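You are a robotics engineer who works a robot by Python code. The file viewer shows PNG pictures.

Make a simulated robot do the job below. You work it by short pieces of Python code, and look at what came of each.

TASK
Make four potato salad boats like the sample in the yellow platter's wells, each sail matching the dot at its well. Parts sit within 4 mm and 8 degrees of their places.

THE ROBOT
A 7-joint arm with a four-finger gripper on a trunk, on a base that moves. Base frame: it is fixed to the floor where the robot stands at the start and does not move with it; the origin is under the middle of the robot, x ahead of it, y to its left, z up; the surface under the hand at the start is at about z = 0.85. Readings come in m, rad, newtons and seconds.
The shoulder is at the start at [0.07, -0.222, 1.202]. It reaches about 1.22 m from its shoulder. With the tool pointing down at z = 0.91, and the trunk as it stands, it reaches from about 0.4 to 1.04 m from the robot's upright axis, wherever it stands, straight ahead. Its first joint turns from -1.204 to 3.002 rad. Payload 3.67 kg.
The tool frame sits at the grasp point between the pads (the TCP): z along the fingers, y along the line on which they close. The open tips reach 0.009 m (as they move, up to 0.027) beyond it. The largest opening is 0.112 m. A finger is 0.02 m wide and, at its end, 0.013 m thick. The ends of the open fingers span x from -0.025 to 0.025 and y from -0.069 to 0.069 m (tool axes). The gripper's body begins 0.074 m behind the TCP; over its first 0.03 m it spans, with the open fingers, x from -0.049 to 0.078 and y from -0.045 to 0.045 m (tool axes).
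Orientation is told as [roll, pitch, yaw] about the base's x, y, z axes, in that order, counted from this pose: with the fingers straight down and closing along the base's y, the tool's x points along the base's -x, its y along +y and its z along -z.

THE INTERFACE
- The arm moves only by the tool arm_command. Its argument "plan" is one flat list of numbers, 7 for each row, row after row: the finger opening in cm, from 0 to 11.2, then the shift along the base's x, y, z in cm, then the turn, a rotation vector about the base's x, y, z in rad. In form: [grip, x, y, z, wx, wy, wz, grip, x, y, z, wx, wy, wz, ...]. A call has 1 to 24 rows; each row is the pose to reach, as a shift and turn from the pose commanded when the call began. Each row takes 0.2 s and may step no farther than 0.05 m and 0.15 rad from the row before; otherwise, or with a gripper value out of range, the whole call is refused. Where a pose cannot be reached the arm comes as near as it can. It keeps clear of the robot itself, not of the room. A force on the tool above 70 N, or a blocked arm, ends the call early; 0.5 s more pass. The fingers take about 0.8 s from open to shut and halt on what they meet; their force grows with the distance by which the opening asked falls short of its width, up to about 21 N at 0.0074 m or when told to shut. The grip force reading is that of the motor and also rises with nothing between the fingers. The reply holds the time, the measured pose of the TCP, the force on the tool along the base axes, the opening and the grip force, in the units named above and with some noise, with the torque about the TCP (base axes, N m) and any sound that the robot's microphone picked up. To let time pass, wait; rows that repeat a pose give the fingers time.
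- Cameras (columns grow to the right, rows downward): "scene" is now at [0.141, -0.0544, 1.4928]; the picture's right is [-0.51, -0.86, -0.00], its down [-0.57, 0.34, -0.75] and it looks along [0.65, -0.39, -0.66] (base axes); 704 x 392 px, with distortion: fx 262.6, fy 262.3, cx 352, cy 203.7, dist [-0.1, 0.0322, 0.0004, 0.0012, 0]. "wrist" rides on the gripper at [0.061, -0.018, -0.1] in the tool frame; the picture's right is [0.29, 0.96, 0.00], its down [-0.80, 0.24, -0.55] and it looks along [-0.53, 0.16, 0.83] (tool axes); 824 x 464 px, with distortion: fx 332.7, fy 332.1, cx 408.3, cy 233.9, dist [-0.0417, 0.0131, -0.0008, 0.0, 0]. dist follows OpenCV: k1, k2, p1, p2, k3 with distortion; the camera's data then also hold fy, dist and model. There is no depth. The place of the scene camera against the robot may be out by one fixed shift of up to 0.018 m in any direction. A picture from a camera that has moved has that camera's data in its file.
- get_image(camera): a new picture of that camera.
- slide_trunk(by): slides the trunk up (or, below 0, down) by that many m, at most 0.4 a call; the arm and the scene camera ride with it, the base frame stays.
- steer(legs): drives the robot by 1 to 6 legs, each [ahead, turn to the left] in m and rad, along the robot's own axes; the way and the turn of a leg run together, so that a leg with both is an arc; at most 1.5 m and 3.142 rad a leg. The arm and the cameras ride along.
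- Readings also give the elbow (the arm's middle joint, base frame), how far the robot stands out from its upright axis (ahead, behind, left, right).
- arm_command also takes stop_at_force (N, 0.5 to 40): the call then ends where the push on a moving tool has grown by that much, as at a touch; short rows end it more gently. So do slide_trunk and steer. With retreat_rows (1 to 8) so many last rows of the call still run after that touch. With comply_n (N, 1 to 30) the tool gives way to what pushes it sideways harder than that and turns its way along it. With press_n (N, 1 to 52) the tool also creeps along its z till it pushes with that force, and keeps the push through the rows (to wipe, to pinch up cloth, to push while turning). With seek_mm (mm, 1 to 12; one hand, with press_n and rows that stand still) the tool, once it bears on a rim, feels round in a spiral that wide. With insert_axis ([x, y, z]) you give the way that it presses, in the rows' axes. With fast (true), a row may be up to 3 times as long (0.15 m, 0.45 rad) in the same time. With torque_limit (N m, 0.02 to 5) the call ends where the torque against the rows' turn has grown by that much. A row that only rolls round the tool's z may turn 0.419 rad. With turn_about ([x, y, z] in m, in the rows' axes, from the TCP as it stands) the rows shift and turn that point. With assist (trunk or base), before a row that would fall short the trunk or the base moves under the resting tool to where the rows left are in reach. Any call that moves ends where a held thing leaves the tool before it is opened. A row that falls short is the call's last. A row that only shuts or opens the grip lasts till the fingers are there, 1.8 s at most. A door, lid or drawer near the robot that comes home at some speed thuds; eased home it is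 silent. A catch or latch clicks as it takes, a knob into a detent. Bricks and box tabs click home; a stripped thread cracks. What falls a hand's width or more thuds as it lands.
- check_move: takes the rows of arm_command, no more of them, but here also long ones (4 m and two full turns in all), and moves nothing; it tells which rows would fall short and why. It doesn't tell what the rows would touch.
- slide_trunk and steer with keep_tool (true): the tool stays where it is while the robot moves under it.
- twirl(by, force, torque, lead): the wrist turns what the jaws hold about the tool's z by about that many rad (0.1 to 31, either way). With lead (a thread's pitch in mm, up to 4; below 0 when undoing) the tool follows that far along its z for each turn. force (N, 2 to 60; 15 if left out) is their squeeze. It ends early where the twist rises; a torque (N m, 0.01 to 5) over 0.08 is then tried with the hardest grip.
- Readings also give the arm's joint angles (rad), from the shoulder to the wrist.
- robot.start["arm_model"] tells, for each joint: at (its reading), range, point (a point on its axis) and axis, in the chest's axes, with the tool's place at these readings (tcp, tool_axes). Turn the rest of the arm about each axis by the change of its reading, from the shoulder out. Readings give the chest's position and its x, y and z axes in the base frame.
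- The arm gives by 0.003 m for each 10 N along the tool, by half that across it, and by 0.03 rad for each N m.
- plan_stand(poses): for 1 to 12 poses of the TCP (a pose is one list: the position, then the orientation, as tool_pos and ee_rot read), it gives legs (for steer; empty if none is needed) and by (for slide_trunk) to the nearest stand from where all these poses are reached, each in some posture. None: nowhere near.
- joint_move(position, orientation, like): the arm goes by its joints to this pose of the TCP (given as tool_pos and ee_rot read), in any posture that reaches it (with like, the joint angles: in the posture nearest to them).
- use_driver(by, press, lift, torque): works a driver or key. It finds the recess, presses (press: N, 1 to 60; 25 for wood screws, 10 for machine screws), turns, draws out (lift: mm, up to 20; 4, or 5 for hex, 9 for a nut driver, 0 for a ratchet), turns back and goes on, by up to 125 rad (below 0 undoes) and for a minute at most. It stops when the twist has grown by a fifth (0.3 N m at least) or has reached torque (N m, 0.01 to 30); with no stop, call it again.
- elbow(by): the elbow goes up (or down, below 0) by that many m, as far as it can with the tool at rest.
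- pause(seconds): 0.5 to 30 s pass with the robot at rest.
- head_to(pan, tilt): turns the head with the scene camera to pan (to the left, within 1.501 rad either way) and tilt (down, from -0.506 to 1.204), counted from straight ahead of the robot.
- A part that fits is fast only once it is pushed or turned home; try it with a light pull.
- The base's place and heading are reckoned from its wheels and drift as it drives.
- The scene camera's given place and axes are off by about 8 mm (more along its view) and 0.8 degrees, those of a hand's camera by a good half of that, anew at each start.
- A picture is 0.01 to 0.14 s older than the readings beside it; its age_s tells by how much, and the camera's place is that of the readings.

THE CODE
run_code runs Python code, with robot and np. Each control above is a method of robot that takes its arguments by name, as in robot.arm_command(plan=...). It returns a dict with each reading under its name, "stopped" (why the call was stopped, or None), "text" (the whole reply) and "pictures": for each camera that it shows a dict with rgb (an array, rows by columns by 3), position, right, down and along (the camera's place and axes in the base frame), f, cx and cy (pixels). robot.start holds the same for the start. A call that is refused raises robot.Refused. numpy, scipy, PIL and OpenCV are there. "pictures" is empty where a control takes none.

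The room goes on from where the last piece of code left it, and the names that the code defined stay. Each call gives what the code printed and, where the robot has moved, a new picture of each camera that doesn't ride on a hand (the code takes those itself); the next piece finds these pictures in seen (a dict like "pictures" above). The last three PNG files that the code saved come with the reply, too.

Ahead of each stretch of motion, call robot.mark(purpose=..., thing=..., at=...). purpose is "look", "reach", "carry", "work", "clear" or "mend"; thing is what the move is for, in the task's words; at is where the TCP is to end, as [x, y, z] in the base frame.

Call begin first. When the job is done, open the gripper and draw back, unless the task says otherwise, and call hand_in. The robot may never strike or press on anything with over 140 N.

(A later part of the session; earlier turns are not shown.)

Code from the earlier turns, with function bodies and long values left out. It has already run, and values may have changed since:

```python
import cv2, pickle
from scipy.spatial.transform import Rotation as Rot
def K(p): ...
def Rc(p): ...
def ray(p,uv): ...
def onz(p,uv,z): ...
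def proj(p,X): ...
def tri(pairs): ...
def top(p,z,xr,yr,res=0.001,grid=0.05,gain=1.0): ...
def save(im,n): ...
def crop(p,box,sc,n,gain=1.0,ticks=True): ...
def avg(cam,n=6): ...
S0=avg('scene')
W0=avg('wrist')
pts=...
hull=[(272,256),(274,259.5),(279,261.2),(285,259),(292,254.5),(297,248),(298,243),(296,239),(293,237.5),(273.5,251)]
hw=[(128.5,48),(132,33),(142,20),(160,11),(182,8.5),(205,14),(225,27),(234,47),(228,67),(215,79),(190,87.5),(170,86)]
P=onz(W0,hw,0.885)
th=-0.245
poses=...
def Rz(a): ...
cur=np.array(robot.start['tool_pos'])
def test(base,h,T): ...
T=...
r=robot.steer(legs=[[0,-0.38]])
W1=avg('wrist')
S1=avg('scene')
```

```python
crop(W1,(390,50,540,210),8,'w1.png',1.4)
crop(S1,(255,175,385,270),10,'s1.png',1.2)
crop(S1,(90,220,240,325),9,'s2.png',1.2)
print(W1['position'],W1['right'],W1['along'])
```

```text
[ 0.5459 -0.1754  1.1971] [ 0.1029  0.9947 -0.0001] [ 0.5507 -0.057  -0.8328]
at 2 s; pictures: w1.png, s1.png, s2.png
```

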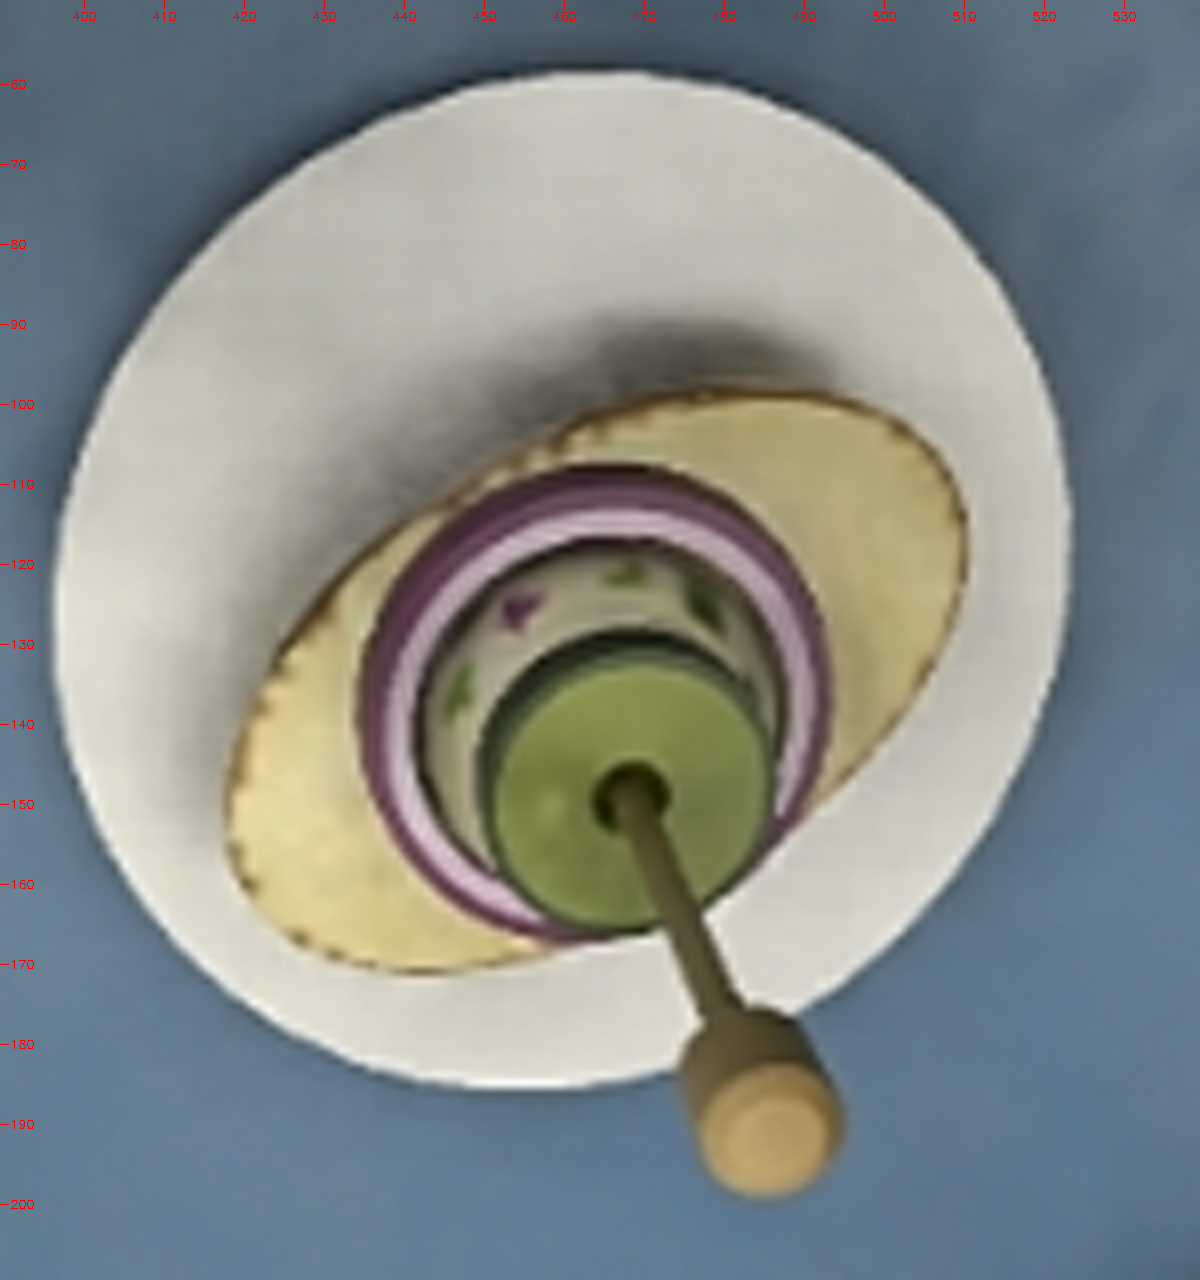

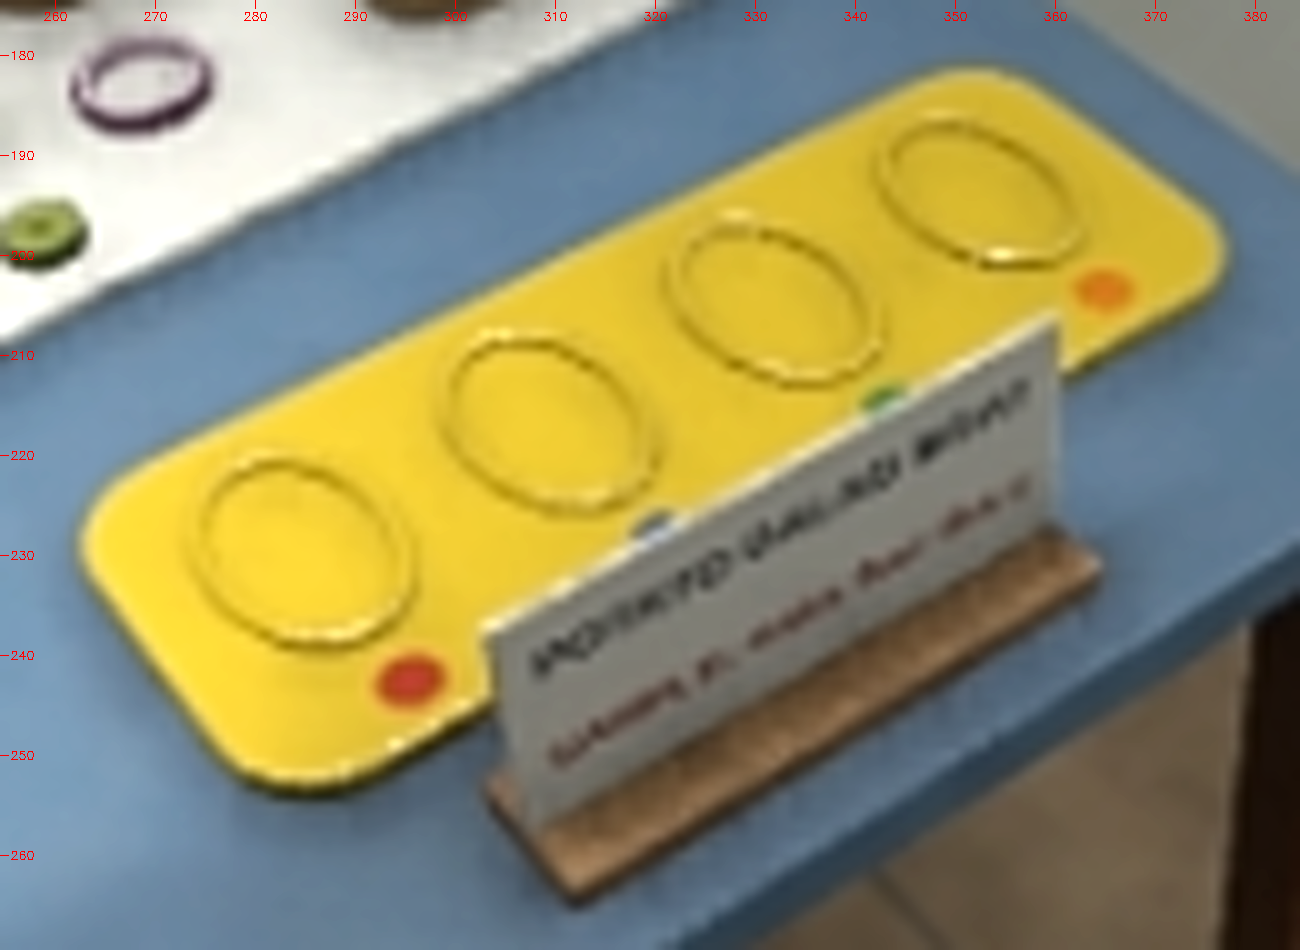

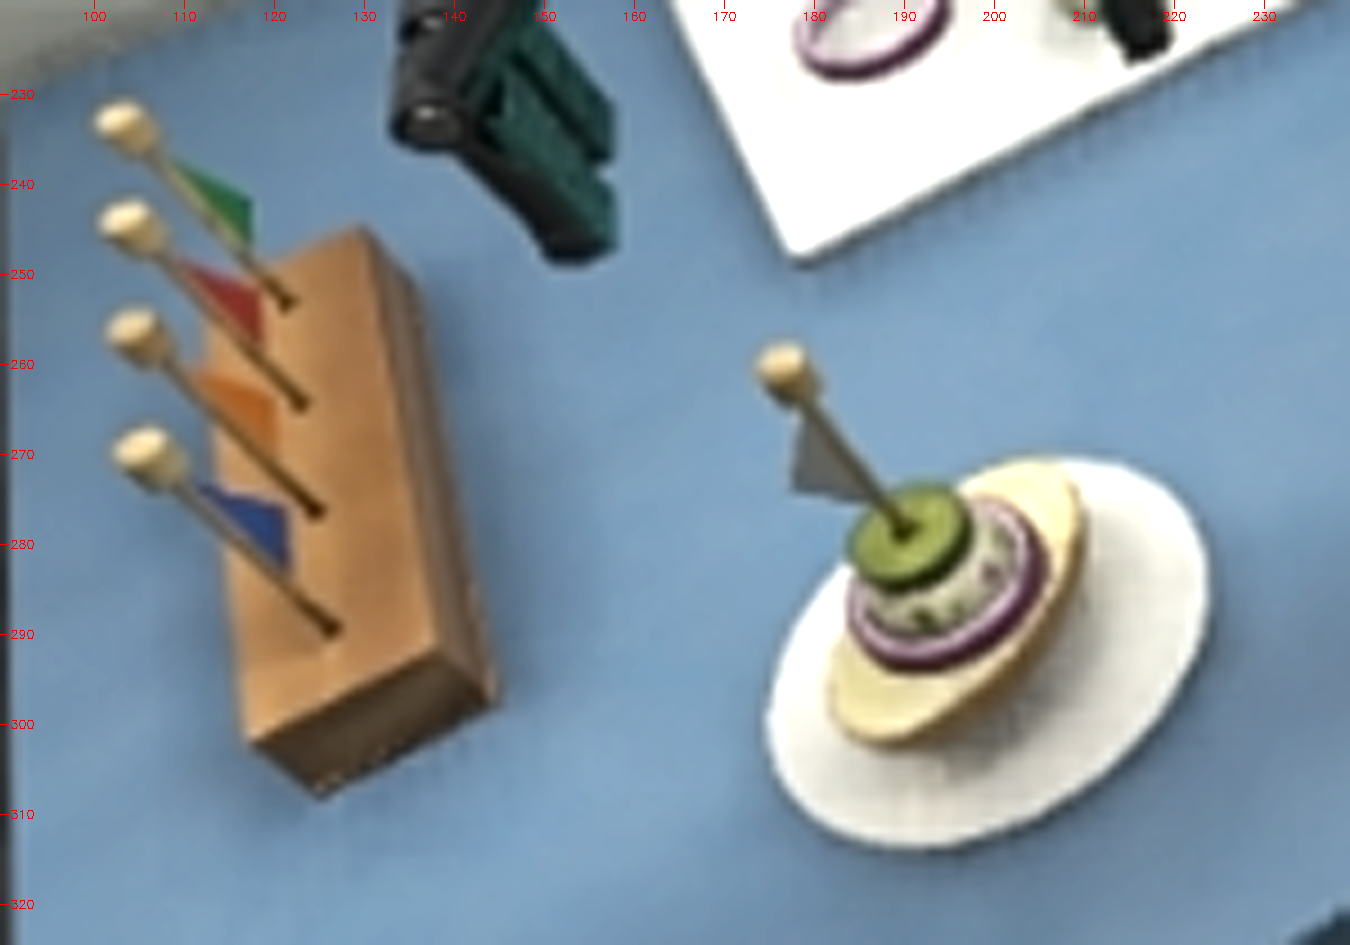

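```python
from scipy.optimize import least_squares
from scipy.ndimage import map_coordinates
print('head',*tri([(W0,(64.5,70)),(W1,(486,191))]))
print('hole',*tri([(W0,(155,54.7)),(W1,(468.5,149.2))]))
print('corner',*tri([(W0,(517,60)),(W1,(775,13))]))
def ell(c,a,b,yaw,n=90,t=None):
    if t is None: t=np.linspace(0,2*np.pi,n,endpoint=False)
    return np.c_[c[0]+a*np.cos(t)*np.cos(yaw)-b*np.sin(t)*np.sin(yaw), c[1]+a*np.cos(t)*np.sin(yaw)+b*np.sin(t)*np.cos(yaw), np.full(len(t),c[2])]
def fit2(obs,x0,circle=True):
    def f(x):
        out=[]
        for p,uv in obs:
            P=onz(p,uv,x[2])[:,:2]-x[:2]
            if circle: out+=list(np.linalg.norm(P,axis=1)-x[3])
            else:
                Q=P@Rz(x[5])[:2,:2]; out+=list((np.hypot(Q[:,0]/x[3],Q[:,1]/x[4])-1)*(x[3]+x[4])/2)
        return np.array(out)*1000
    s=least_squares(f,x0); return s.x,np.round(np.std(s.fun),2)
print('hull',fit2([(W0,hw),(W1,[(417.5,150),(421,161),(430,168.5),(442,171),(456,169),(497,146),(507,131),(510.5,117),(507,106),(497,100),(482,98),(465,102),(446,112),(430,125),(421,138)])],[0.65,-0.13,0.88,0.046,0.029,-1.1],False))
print('pickle top',fit2([(W0,[(133.5,45),(137,35),(147,30.5),(160,33),(172,43),(178,58),(175,71),(166,77.5)]),(W1,[(450,151),(455,162),(464,166.7),(481,160),(486.5,148),(482,136),(470,131.3),(457,136)])],[0.65,-0.13,0.92,0.015]))
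print('ring top mid',fit2([(W0,[(146,27),(155,19),(168,17.5),(185,25),(198,41),(204,60),(200,74),(186,82),(170,79.5)]),(W1,[(439.5,140),(443,127),(453,118),(466,114.7),(479,119),(487,128),(489.7,139),(488,149),(443,153),(452,162)])],[0.65,-0.13,0.89,0.025]))
print('plate',fit2([(W0,[(122,10),(124,32),(248,1),(263,27),(269.5,60),(266,90),(257,105),(189,112)]),(W1,[(396,128),(404,95),(430,69),(465,58),(500,69),(518,92),(523.3,118),(516,150),(497,172),(455,185.5),(422,176),(402,155)])],[0.65,-0.13,0.86,0.06]))
```

```text
head [ 0.6504 -0.1333  0.9936] [array([-0.3,  1. ]), array([ 0. , -0.9])]
hole [ 0.6496 -0.133   0.9132] [array([-0.1,  0.5]), array([ 0. , -0.5])]
corner [0.5747 0.1589 0.8397] [array([-0.3,  0.7]), array([ 0.4, -0.9])]
hull (array([ 0.6492, -0.1328,  0.8785,  0.0477,  0.0293, -1.1072]), np.float64(0.49))
pickle top (array([ 0.6499, -0.133 ,  0.9117,  0.0164]), np.float64(0.73))
ring top mid (array([ 0.6495, -0.133 ,  0.8883,  0.0239]), np.float64(0.73))
plate (array([ 0.6499, -0.1325,  0.8496,  0.066 ]), np.float64(0.64))
at 2 s; pictures: none, as the robot has not moved
```

```python
r=robot.steer(legs=[[0.105,-0.5]]); print(r['text'])
W2=avg('wrist'); S2=avg('scene')
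crop(W2,(0,0,824,464),1.8,'w1.png',1.3)
r=robot.steer(legs=[[0.115,0.4]]); print(r['text'])
W3=avg('wrist'); S3=avg('scene')
crop(W3,(0,0,824,464),1.8,'w2.png',1.3)
```

```text
time_s: 3.6
tool_pos: [0.524, -0.5171, 1.0979]
ee_rot: [0.001, 0.0, -0.904]
contact_force: [0.5, 0.0, 0.2]
torque: [-0.02, 0.0, -0.03]
grip_width: 0.1122
finger_force: 0.1
joint angles: [2.611, -0.047, 0.564, 1.902, -0.337, -0.787, 0.759]
elbow: [0.1609, -0.4552, 1.6336]
trunk travel left (down, up): [-0.65, 0.19]
robot x, y, heading: [0.0799, -0.0592, -0.906]
stands out: [0.701, 0.28, 0.3, 0.3]
chest position: [0.0816, -0.0603, 1.2018]
chest axes: [[0.6174, -0.7866, 0.0007], [0.7866, 0.6174, -0.0004], [-0.0001, 0.0008, 1.0]]
head pan, tilt: [-0.538, 0.717]
time_s: 5.7
tool_pos: [0.7524, -0.3828, 1.0992]
ee_rot: [0.001, 0.0, -0.502]
contact_force: [0.2, 0.5, 0.0]
torque: [-0.04, -0.03, 0.0]
grip_width: 0.1122
finger_force: 0.1
joint angles: [2.613, -0.049, 0.564, 1.901, -0.337, -0.789, 0.759]
elbow: [0.3986, -0.4653, 1.631]
trunk travel left (down, up): [-0.65, 0.19]
robot x, y, heading: [0.1677, -0.1365, -0.505]
stands out: [0.701, 0.28, 0.3, 0.3]
chest position: [0.1678, -0.1366, 1.201]
chest axes: [[0.8773, -0.48, 0.0003], [0.48, 0.8773, 0.0004], [-0.0005, -0.0002, 1.0]]
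head pan, tilt: [-0.538, 0.717]
at 6 s; pictures: scene, w1.png, w2.png
```

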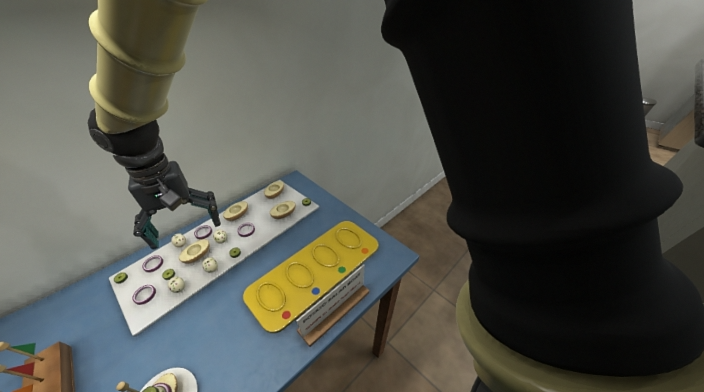

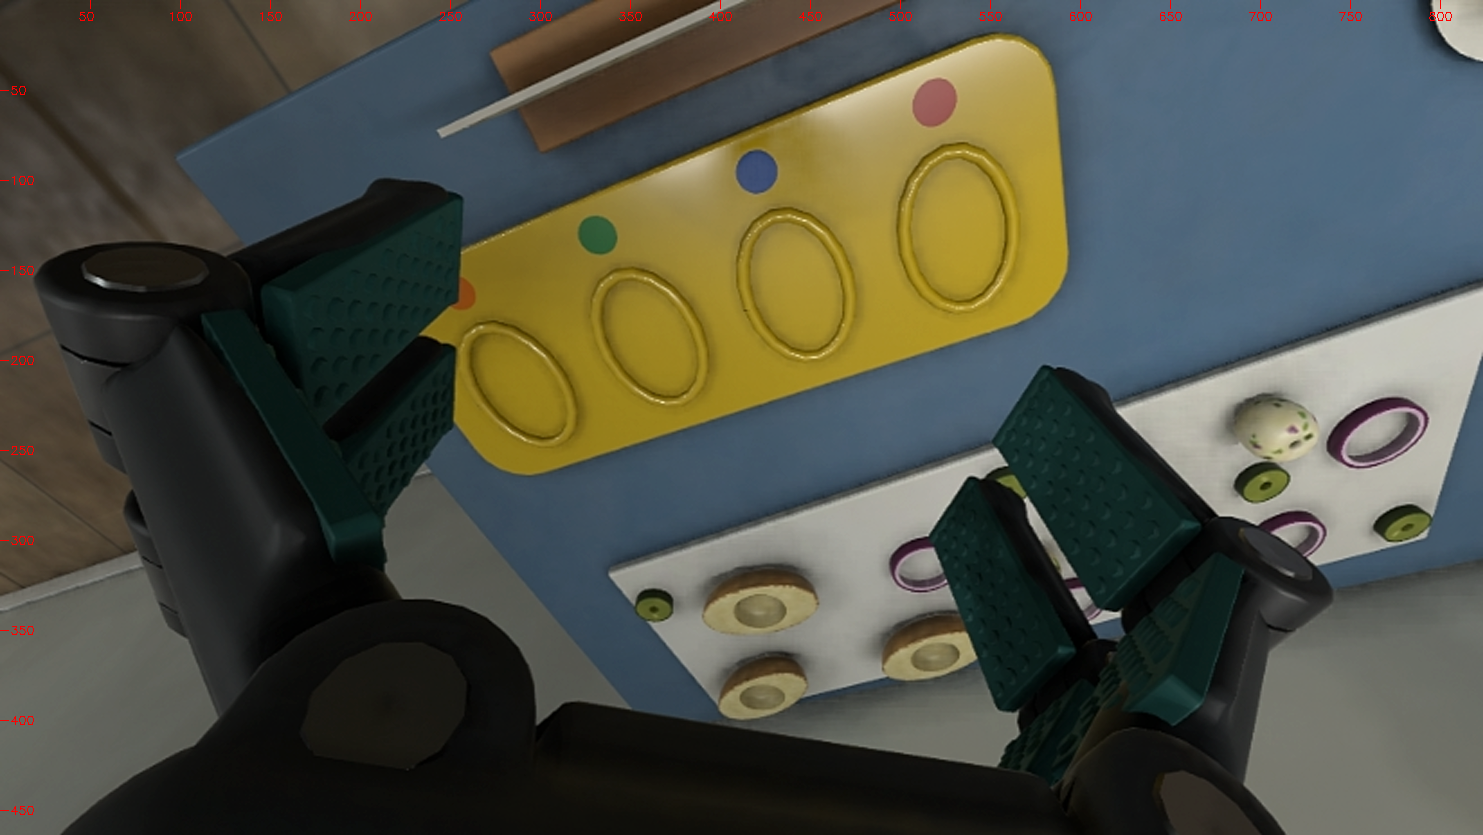

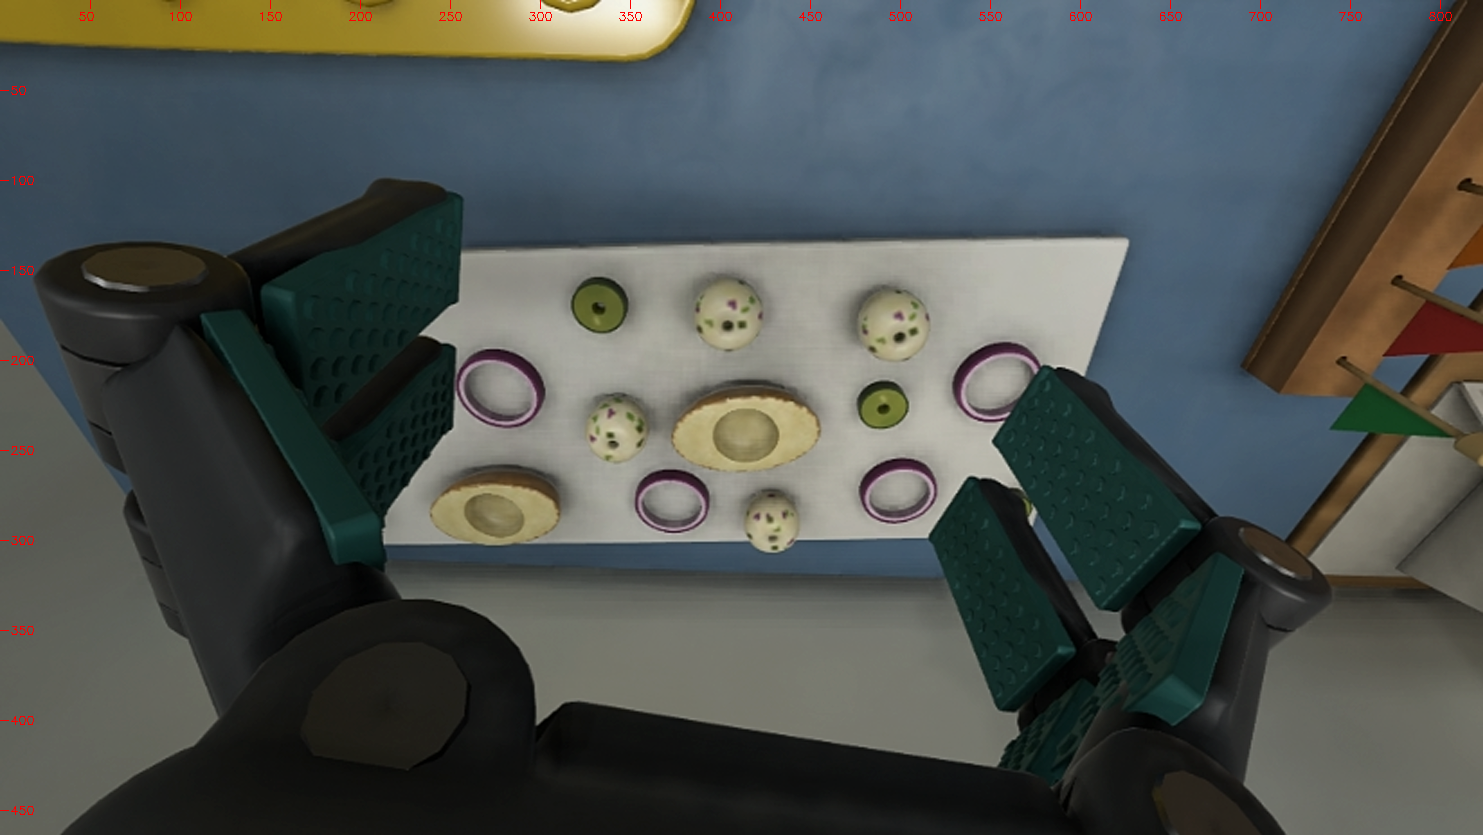

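```python
crop(W3,(230,130,440,320),6.5,'a.png',1.3)
crop(W3,(400,120,640,320),6,'b.png',1.3)
crop(S3,(100,160,400,350),5,'c.png',1.1)
```

```text
at 6 s; pictures: a.png, b.png, c.png
```

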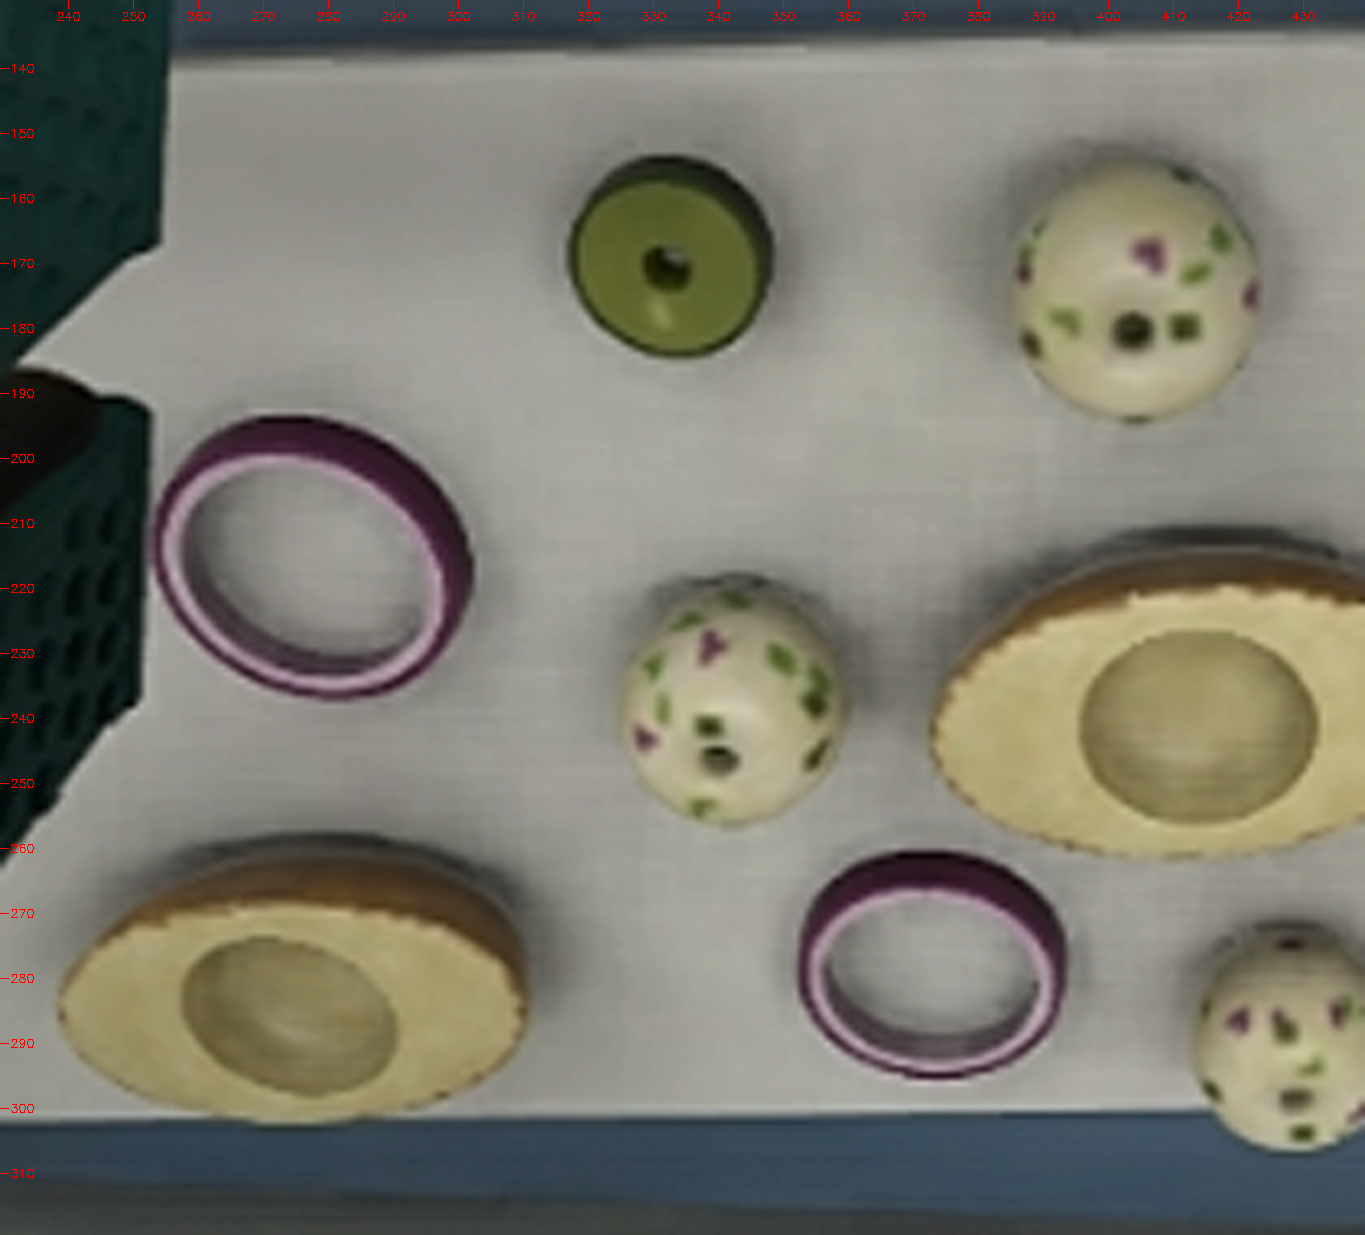

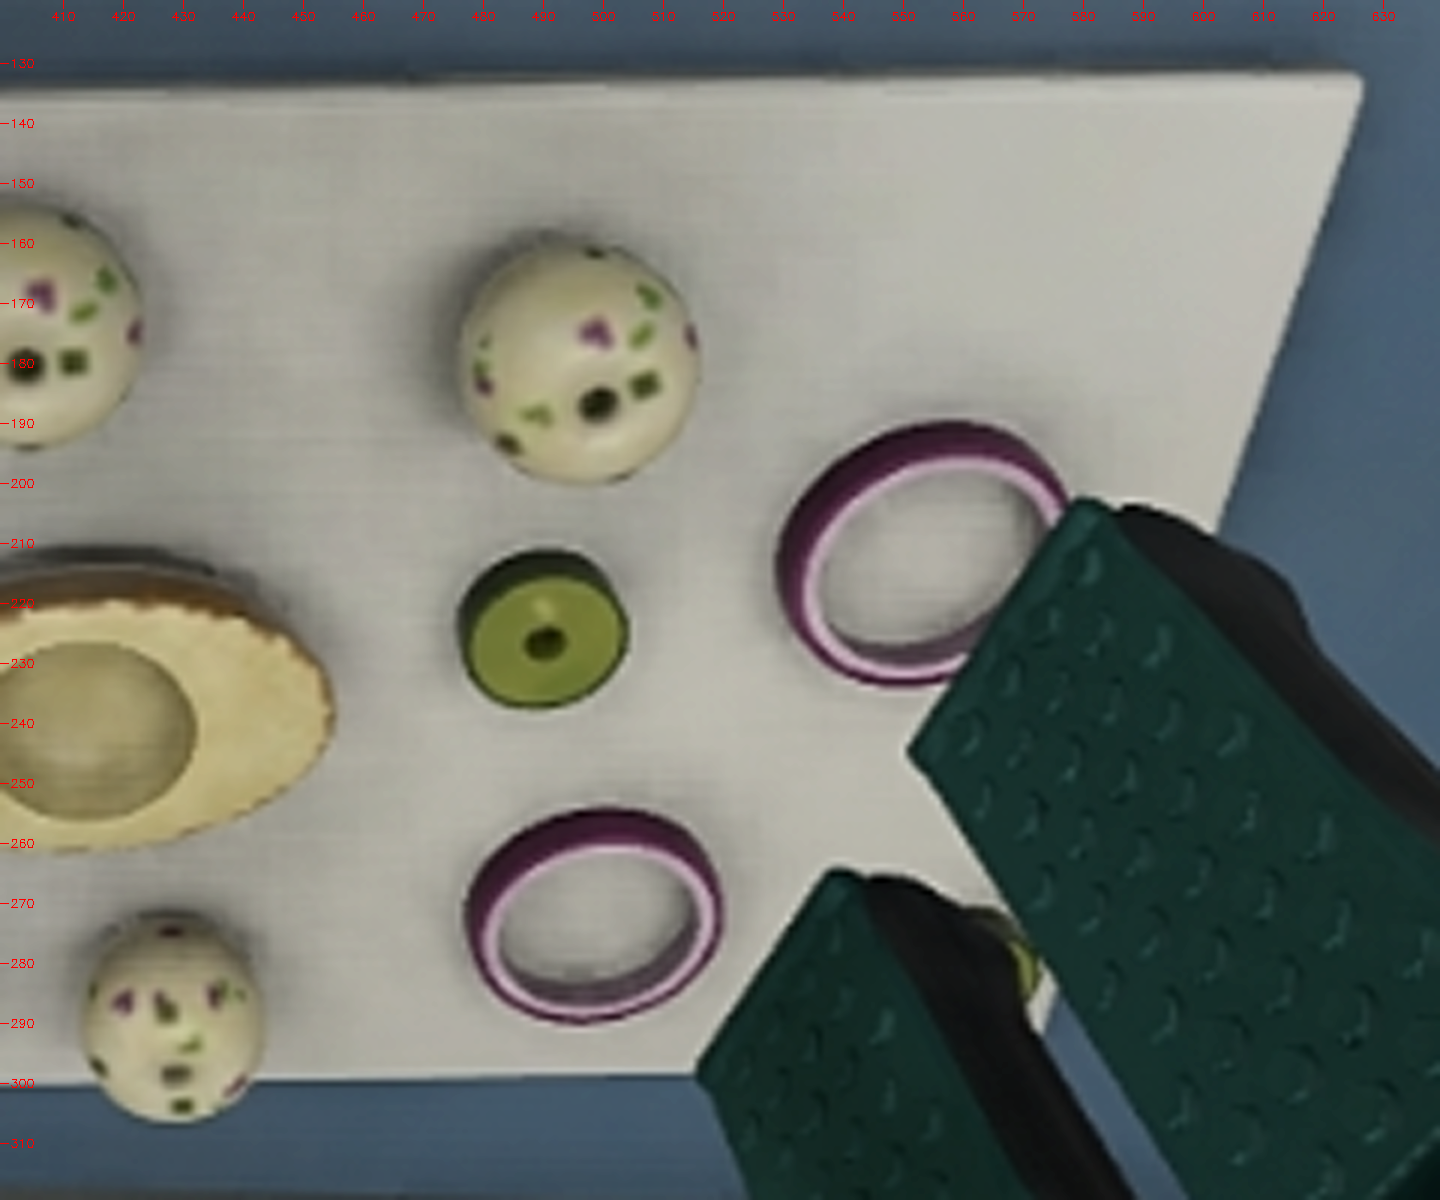

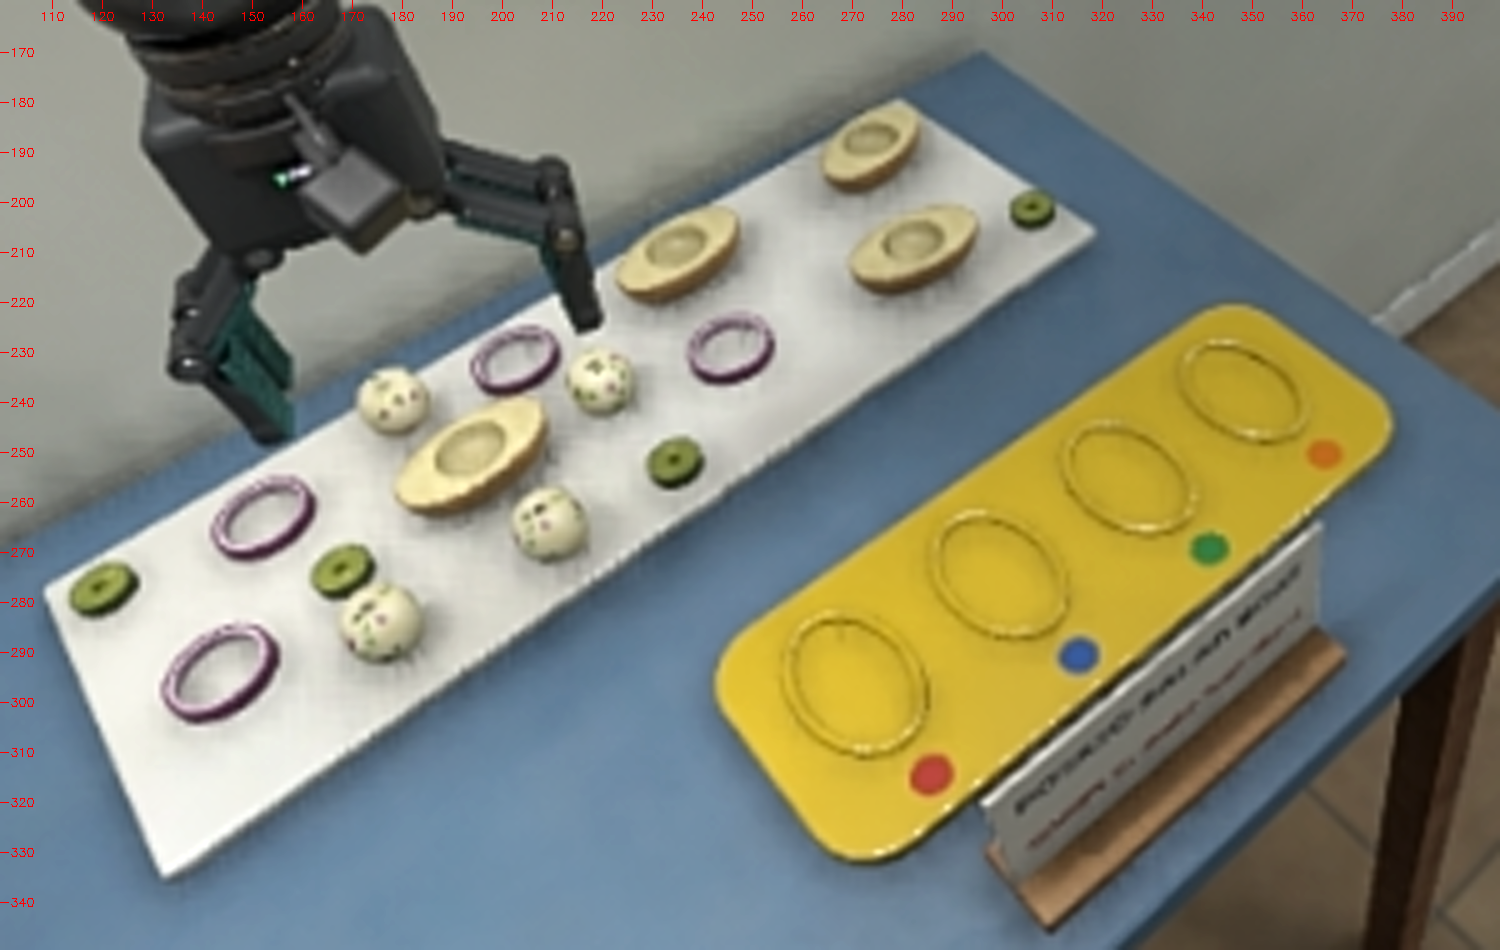

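```python
L=[robot.get_image(camera='wrist') for i in range(8)]
print(L[0]['text'],L[0]['taken'])
for l in L:
    p=l['pictures']['wrist']; print(p['position'],p['right'],p['along'],p['age_s'])
crop(W2,(230,10,600,270),4,'a.png',1.4)
crop(W2,(325,280,560,410),6,'b.png',1.5)
crop(W2,(660,190,824,320),7,'c.png',1.5)
```

```text
taken 
[ 0.6912 -0.3695  1.1987] [ 0.2056  0.9787 -0.0022] [ 0.5421 -0.1157 -0.8323] 0.095
[ 0.6912 -0.3695  1.1987] [ 0.2056  0.9787 -0.0022] [ 0.5421 -0.1157 -0.8323] 0.095
[ 0.6912 -0.3695  1.1987] [ 0.2056  0.9787 -0.0022] [ 0.5421 -0.1157 -0.8323] 0.095
[ 0.6912 -0.3695  1.1987] [ 0.2056  0.9787 -0.0022] [ 0.5421 -0.1157 -0.8323] 0.095
[ 0.6912 -0.3695  1.1987] [ 0.2056  0.9787 -0.0022] [ 0.5421 -0.1157 -0.8323] 0.095
[ 0.6912 -0.3695  1.1987] [ 0.2056  0.9787 -0.0022] [ 0.5421 -0.1157 -0.8323] 0.095
[ 0.6912 -0.3695  1.1987] [ 0.2056  0.9787 -0.0022] [ 0.5421 -0.1157 -0.8323] 0.095
[ 0.6912 -0.3695  1.1987] [ 0.2056  0.9787 -0.0022] [ 0.5421 -0.1157 -0.8323] 0.095
at 6 s; pictures: a.png, b.png, c.png
```

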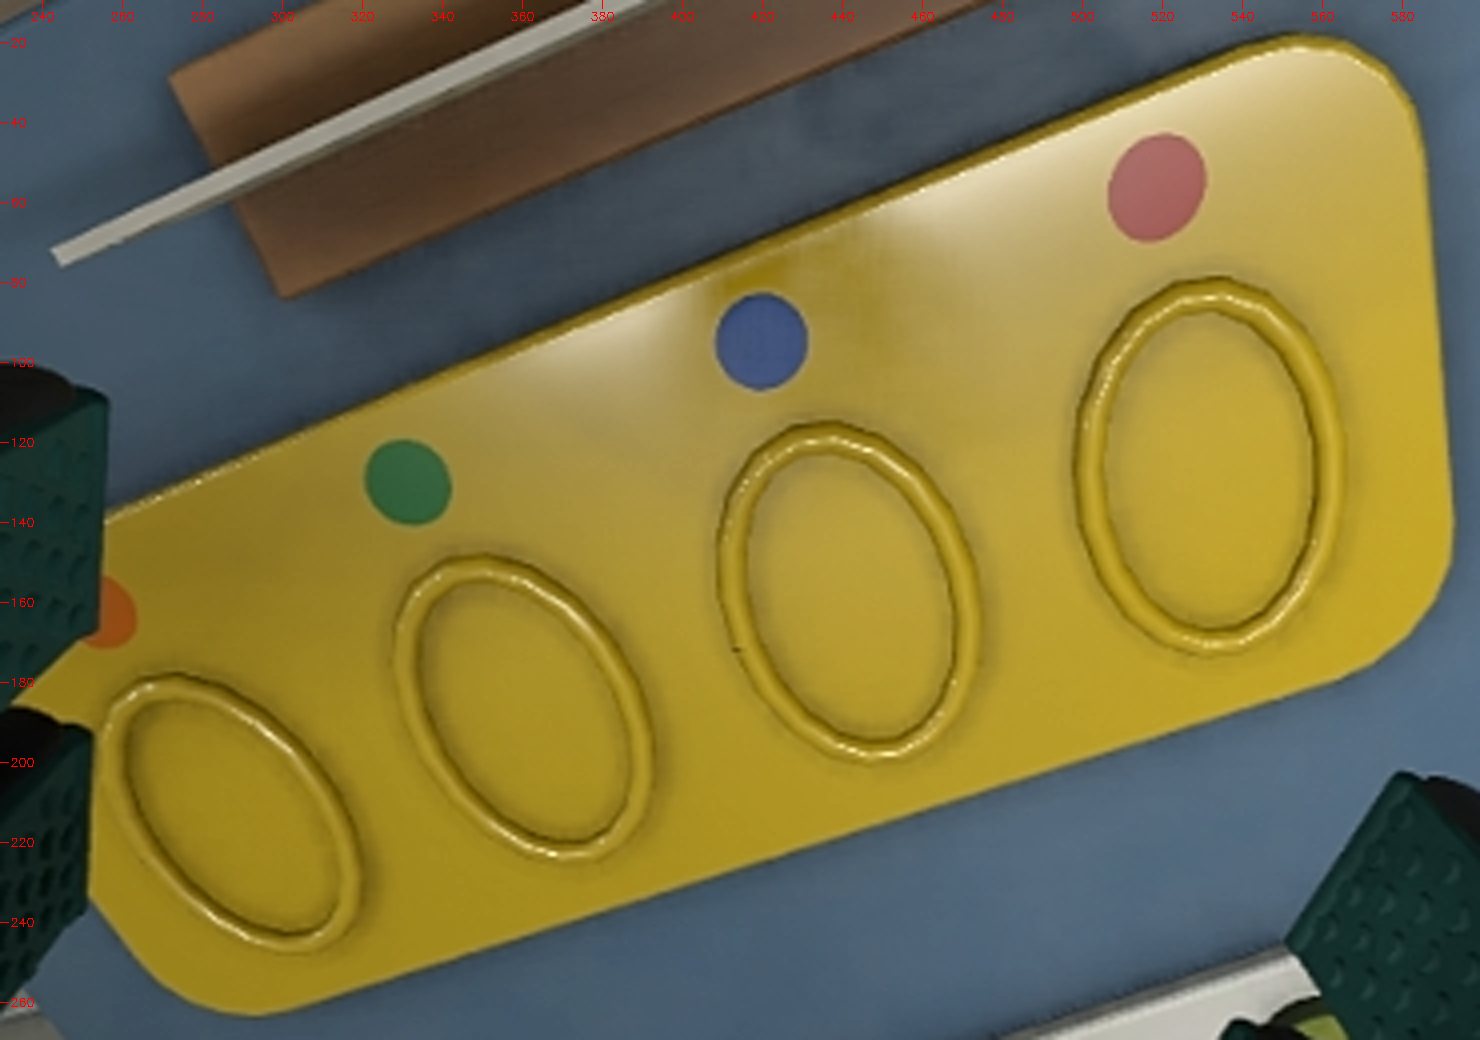

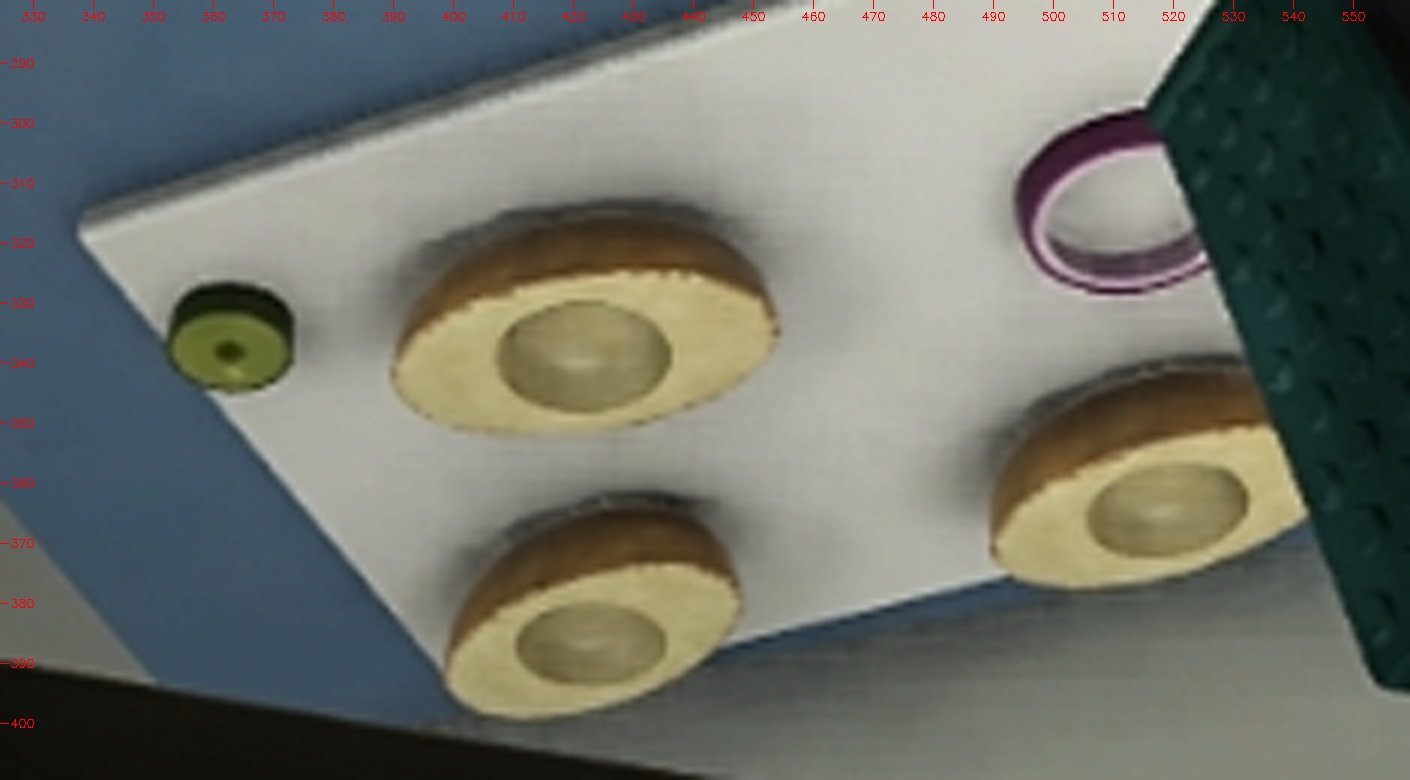

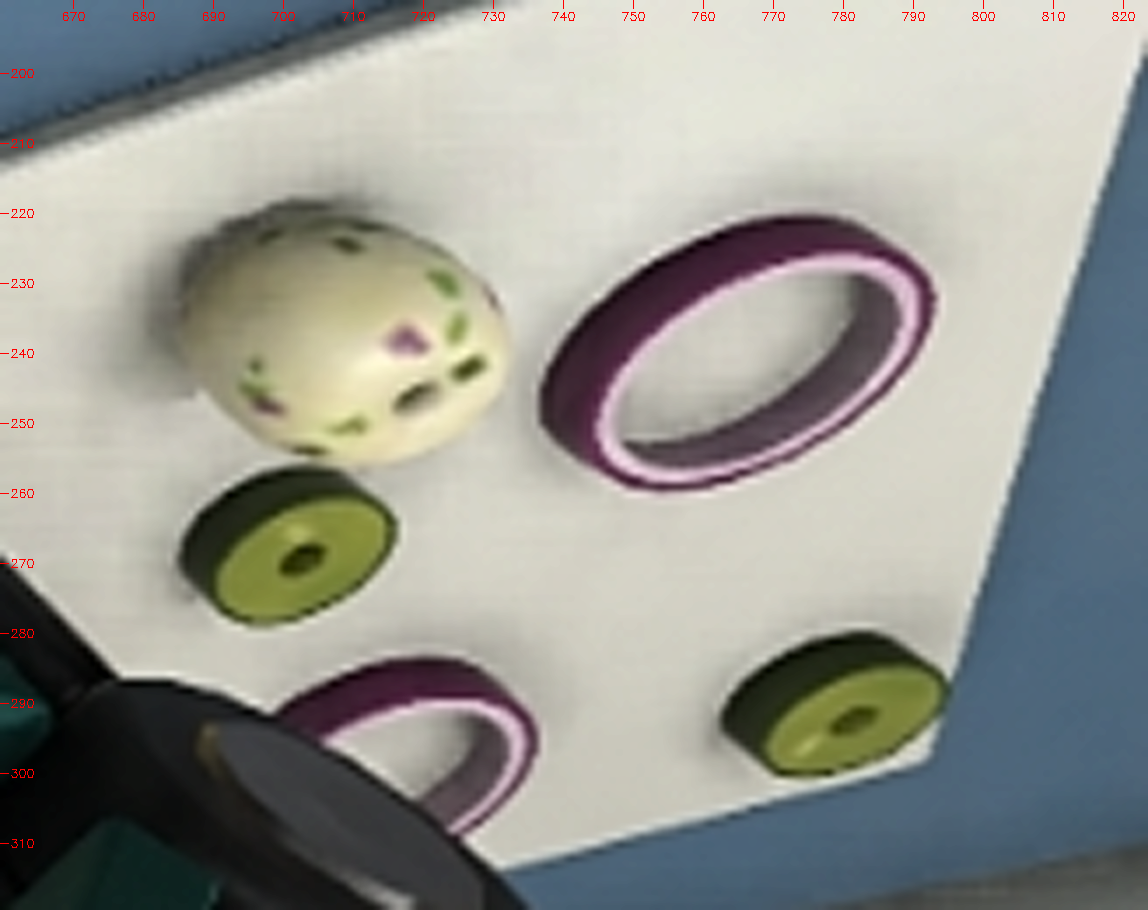

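```python
def corr(p,d,base=None):
    q=dict(p); R=Rc(p); R2=R@Rot.from_rotvec(d[3:6]).as_matrix(); pos=p['position']+R@d[:3]
    if base is not None:
        B=Rot.from_rotvec(base[3:6]).as_matrix(); R2=B@R2; pos=pos+base[:3]
    q['position']=pos; q['right'],q['down'],q['along']=R2.T; return q
V={'W0':W0,'W1':W1,'W2':W2,'W3':W3,'S0':S0,'S1':S1,'S2':S2,'S3':S3}
OBS={
'W3':dict(kA=(332,170.7),sA=(403.6,180.4),sB=(499,186.6),sC=(340,246.4),sD=(428.8,298.4),kB=(490.2,226.4),p1=(413.8,241.2),p2=(274,285.8),r1=(275.8,217.5),r2=(373,280.5),r3=(499.3,274.5),r4=(556,213.5),bNL=(626.3,134.5),hG=(745.5,200.5),hR=(776,155.5),hO=(813.5,102.5)),
'W2':dict(sB=(719,246.2),kB=(702.7,269.4),kC=(781.5,292.4),kD=(362.6,338),p3=(421.7,338.8),p4=(423,386.7),p2=(519,364.5),r4=(768,242),dR=(518.6,56.2),dB=(419.9,94.6),dG=(331.5,129.8),w1=(531.6,126),w2=(441.5,157),w3=(360.4,186),w4=(286.8,212.5),bNR=(337.6,318.3),bFL=(792,298),sgR=(243.5,73.5)),
'W1':dict(head=(486,191),hole=(468.5,149.2),dR=(155,66.5),dB=(47.5,52),kB=(341.5,328.5),kC=(407,368),bNL=(438.5,273),bFL=(422,376.5),r4=(391,324),r3=(356,359.5),p1=(277,336.5),p3=(53,296),p4=(64,349),tc=(775,13)),
'W0':dict(head=(64.5,70),hole=(155,54.7),hB=(311,219),tc=(517,60),tB=(284.5,275),tO=(268,309.5)),
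'S3':dict(kA=(234.5,251.5),kB=(168,273.3),kC=(120,277),kD=(306,200.8),p1=(193.8,250),p2=(235.2,209.3),p3=(282.3,207.9),p4=(273.7,187.6),r1=(245.7,228.5),r2=(202.7,231),r3=(152,262.7),r4=(143.3,293.7),dR=(285.8,314.5),dB=(315.3,290.6),dG=(341.4,269.3),dO=(364.3,250.4),w1=(270.6,296.3),w2=(299.5,274.3),w3=(325.2,255),w4=(348.3,237.6),bNL=(132.5,335),bFL=(108.5,278),bNR=(319,205.7),bFR=(279.3,179.3),sgL=(296,320.3),sgR=(363,264.7)),
'S1':dict(head=(176.5,260),hole=(189.8,278.5),hB=(126.3,289.5),hO=(124.7,276.5),hR=(123,264.7),hG=(121.6,253.2),tB=(105.3,269.3),tO=(104.3,256.2),tR=(103.6,244),tG=(103,233),dR=(295.5,242.6),dO=(364.9,203.6),w1=(284.7,229.7),w2=(309.3,216.7),w3=(331.8,204.8),w4=(352.5,193.5),bNL=(178.3,248.3),sgL=(303,237.3),sgR=(359.5,206),kA=(258.4,197.2),r1=(268.6,182.4)),
'S0':dict(head=(277.6,222),hole=(282.7,241.3),hB=(231.2,235),hO=(232.2,223.3),hR=(232.8,213),tB=(222.2,213),tO=(223,202),tR=(224.3,191.7),tG=(225.2,182.5),kA=(354.6,184.9),kB=(305.6,183.6),kC=(275.3,175.9),kD=(419.5,168),p1=(327,173.6),p2=(362.7,157.1),p3=(399.3,166.5),p4=(396.2,150.7),bNL=(276,211.7),bFL=(267.7,175),bNR=(429,174.7),dR=(380.8,237),tc=(193,321))}
names=sorted({k for o in OBS.values() for k in o})
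grp={'k':'k','s':'s','p':'p','r':'r','d':'d','w':'w','b':'b'}
def group(n):
    if n in('head','hole','tc'): return None
    if n[:2]=='sg': return 'sg'
    return n[0]
z0={'k':.86,'s':.89,'p':.88,'r':.86,'d':.855,'w':.857,'b':.855,'h':.89,'t':.97,'sg':.93,None:.9}
X0=[]
for n in names:
    v=[v for v in OBS if n in OBS[v]][0]; X0.append(onz(V[v],OBS[v][n],z0[group(n)]))
X0=np.array(X0)
def unpack(x):
    dw,ds=x[:6],x[6:12]; B=x[12:36].reshape(4,6); X=x[36:].reshape(-1,3); return dw,ds,B,X
def res(x):
    dw,ds,B,X=unpack(x); out=[]
    for v,o in OBS.items():
        i=int(v[1]); p=corr(V[v],dw if v[0]=='W' else ds,B[i])
        idx=[names.index(n) for n in o]
        out+=list(((proj(p,X[idx])-np.array(list(o.values())))/0.5).ravel())
    out+=list(dw/np.array([.003]*3+[.006]*3))+list(ds/np.array([.01]*3+[.012]*3))
    for i in range(4): out+=list(B[i]/(np.array([.003,.003,.0007,.001,.001,.005]) if i<3 else np.array([.0005,.0005,.0005,.001,.001,.001])))
    for g in z0:
        if g is None: continue
        idx=[i for i,n in enumerate(names) if group(n)==g]; out+=list((X[idx,2]-X[idx,2].mean())/0.0003)
    return np.array(out)
sol=least_squares(res,np.r_[np.zeros(36),X0.ravel()],loss='soft_l1',x_scale=0.01)
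dw,ds,B,X=unpack(sol.x); print(dw,ds,B,np.std(sol.fun),sep='\n')
M=dict(zip(names,X))
for n in names: print(n,M[n])
```

```text
[ 0.0004 -0.0007 -0.0003 -0.0098 -0.0098  0.0038]
[ 0.0043  0.0001 -0.0046 -0.0181 -0.0027 -0.0003]
[[-0.0019 -0.0042  0.0002  0.0005  0.001  -0.0083]
 [-0.0055 -0.0008 -0.0002  0.0004 -0.0005 -0.0031]
 [-0.0022  0.0007 -0.0003  0.      0.0006  0.0068]
 [ 0.0002  0.0001  0.0001 -0.002  -0.0006 -0.    ]]
0.6439510305663838
bFL [ 1.0781 -0.2154  0.8539]
bFR [ 0.9583 -0.8398  0.8539]
bNL [ 0.8432 -0.1715  0.8539]
bNR [ 0.7238 -0.7924  0.8539]
dB [ 0.5291 -0.5095  0.8601]
dG [ 0.5051 -0.6018  0.86  ]
dO [ 0.4803 -0.6947  0.86  ]
dR [ 0.5528 -0.4171  0.86  ]
hB [ 0.7847 -0.0095  0.883 ]
hG [ 0.9338 -0.0481  0.883 ]
hO [ 0.8351 -0.023   0.8829]
hR [ 0.884  -0.0357  0.8829]
head [ 0.6453 -0.137   0.9972]
hole [ 0.6454 -0.137   0.9176]
kA [ 0.8136 -0.483   0.8669]
kB [ 0.9211 -0.3227  0.8669]
kC [ 1.033  -0.237   0.8669]
kD [ 0.7696 -0.7788  0.8669]
p1 [ 0.9083 -0.4126  0.8875]
p2 [ 0.94   -0.6024  0.8876]
p3 [ 0.7989 -0.6906  0.8877]
p4 [ 0.9052 -0.758   0.8875]
r1 [ 0.8556 -0.5683  0.867 ]
r2 [ 0.9748 -0.483   0.867 ]
r3 [ 0.9994 -0.3169  0.867 ]
r4 [ 0.9191 -0.247   0.867 ]
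sA [ 0.8281 -0.4069  0.8952]
sB [ 0.8548 -0.3145  0.8952]
sC [ 0.8929 -0.4959  0.8952]
sD [ 0.995  -0.4119  0.8952]
sgL [ 0.4827 -0.3945  0.9522]
sgR [ 0.4313 -0.5908  0.9522]
tB [ 0.79   -0.0112  0.9722]
tG [ 0.9384 -0.0498  0.9722]
tO [ 0.8405 -0.0239  0.9722]
tR [ 0.8896 -0.037   0.9722]
tc [0.5765 0.1531 0.8408]
w1 [ 0.6174 -0.4338  0.8624]
w2 [ 0.5935 -0.5256  0.8624]
w3 [ 0.5704 -0.6174  0.8624]
w4 [ 0.5468 -0.7107  0.8624]
at 6 s; pictures: none, as the robot has not moved
```

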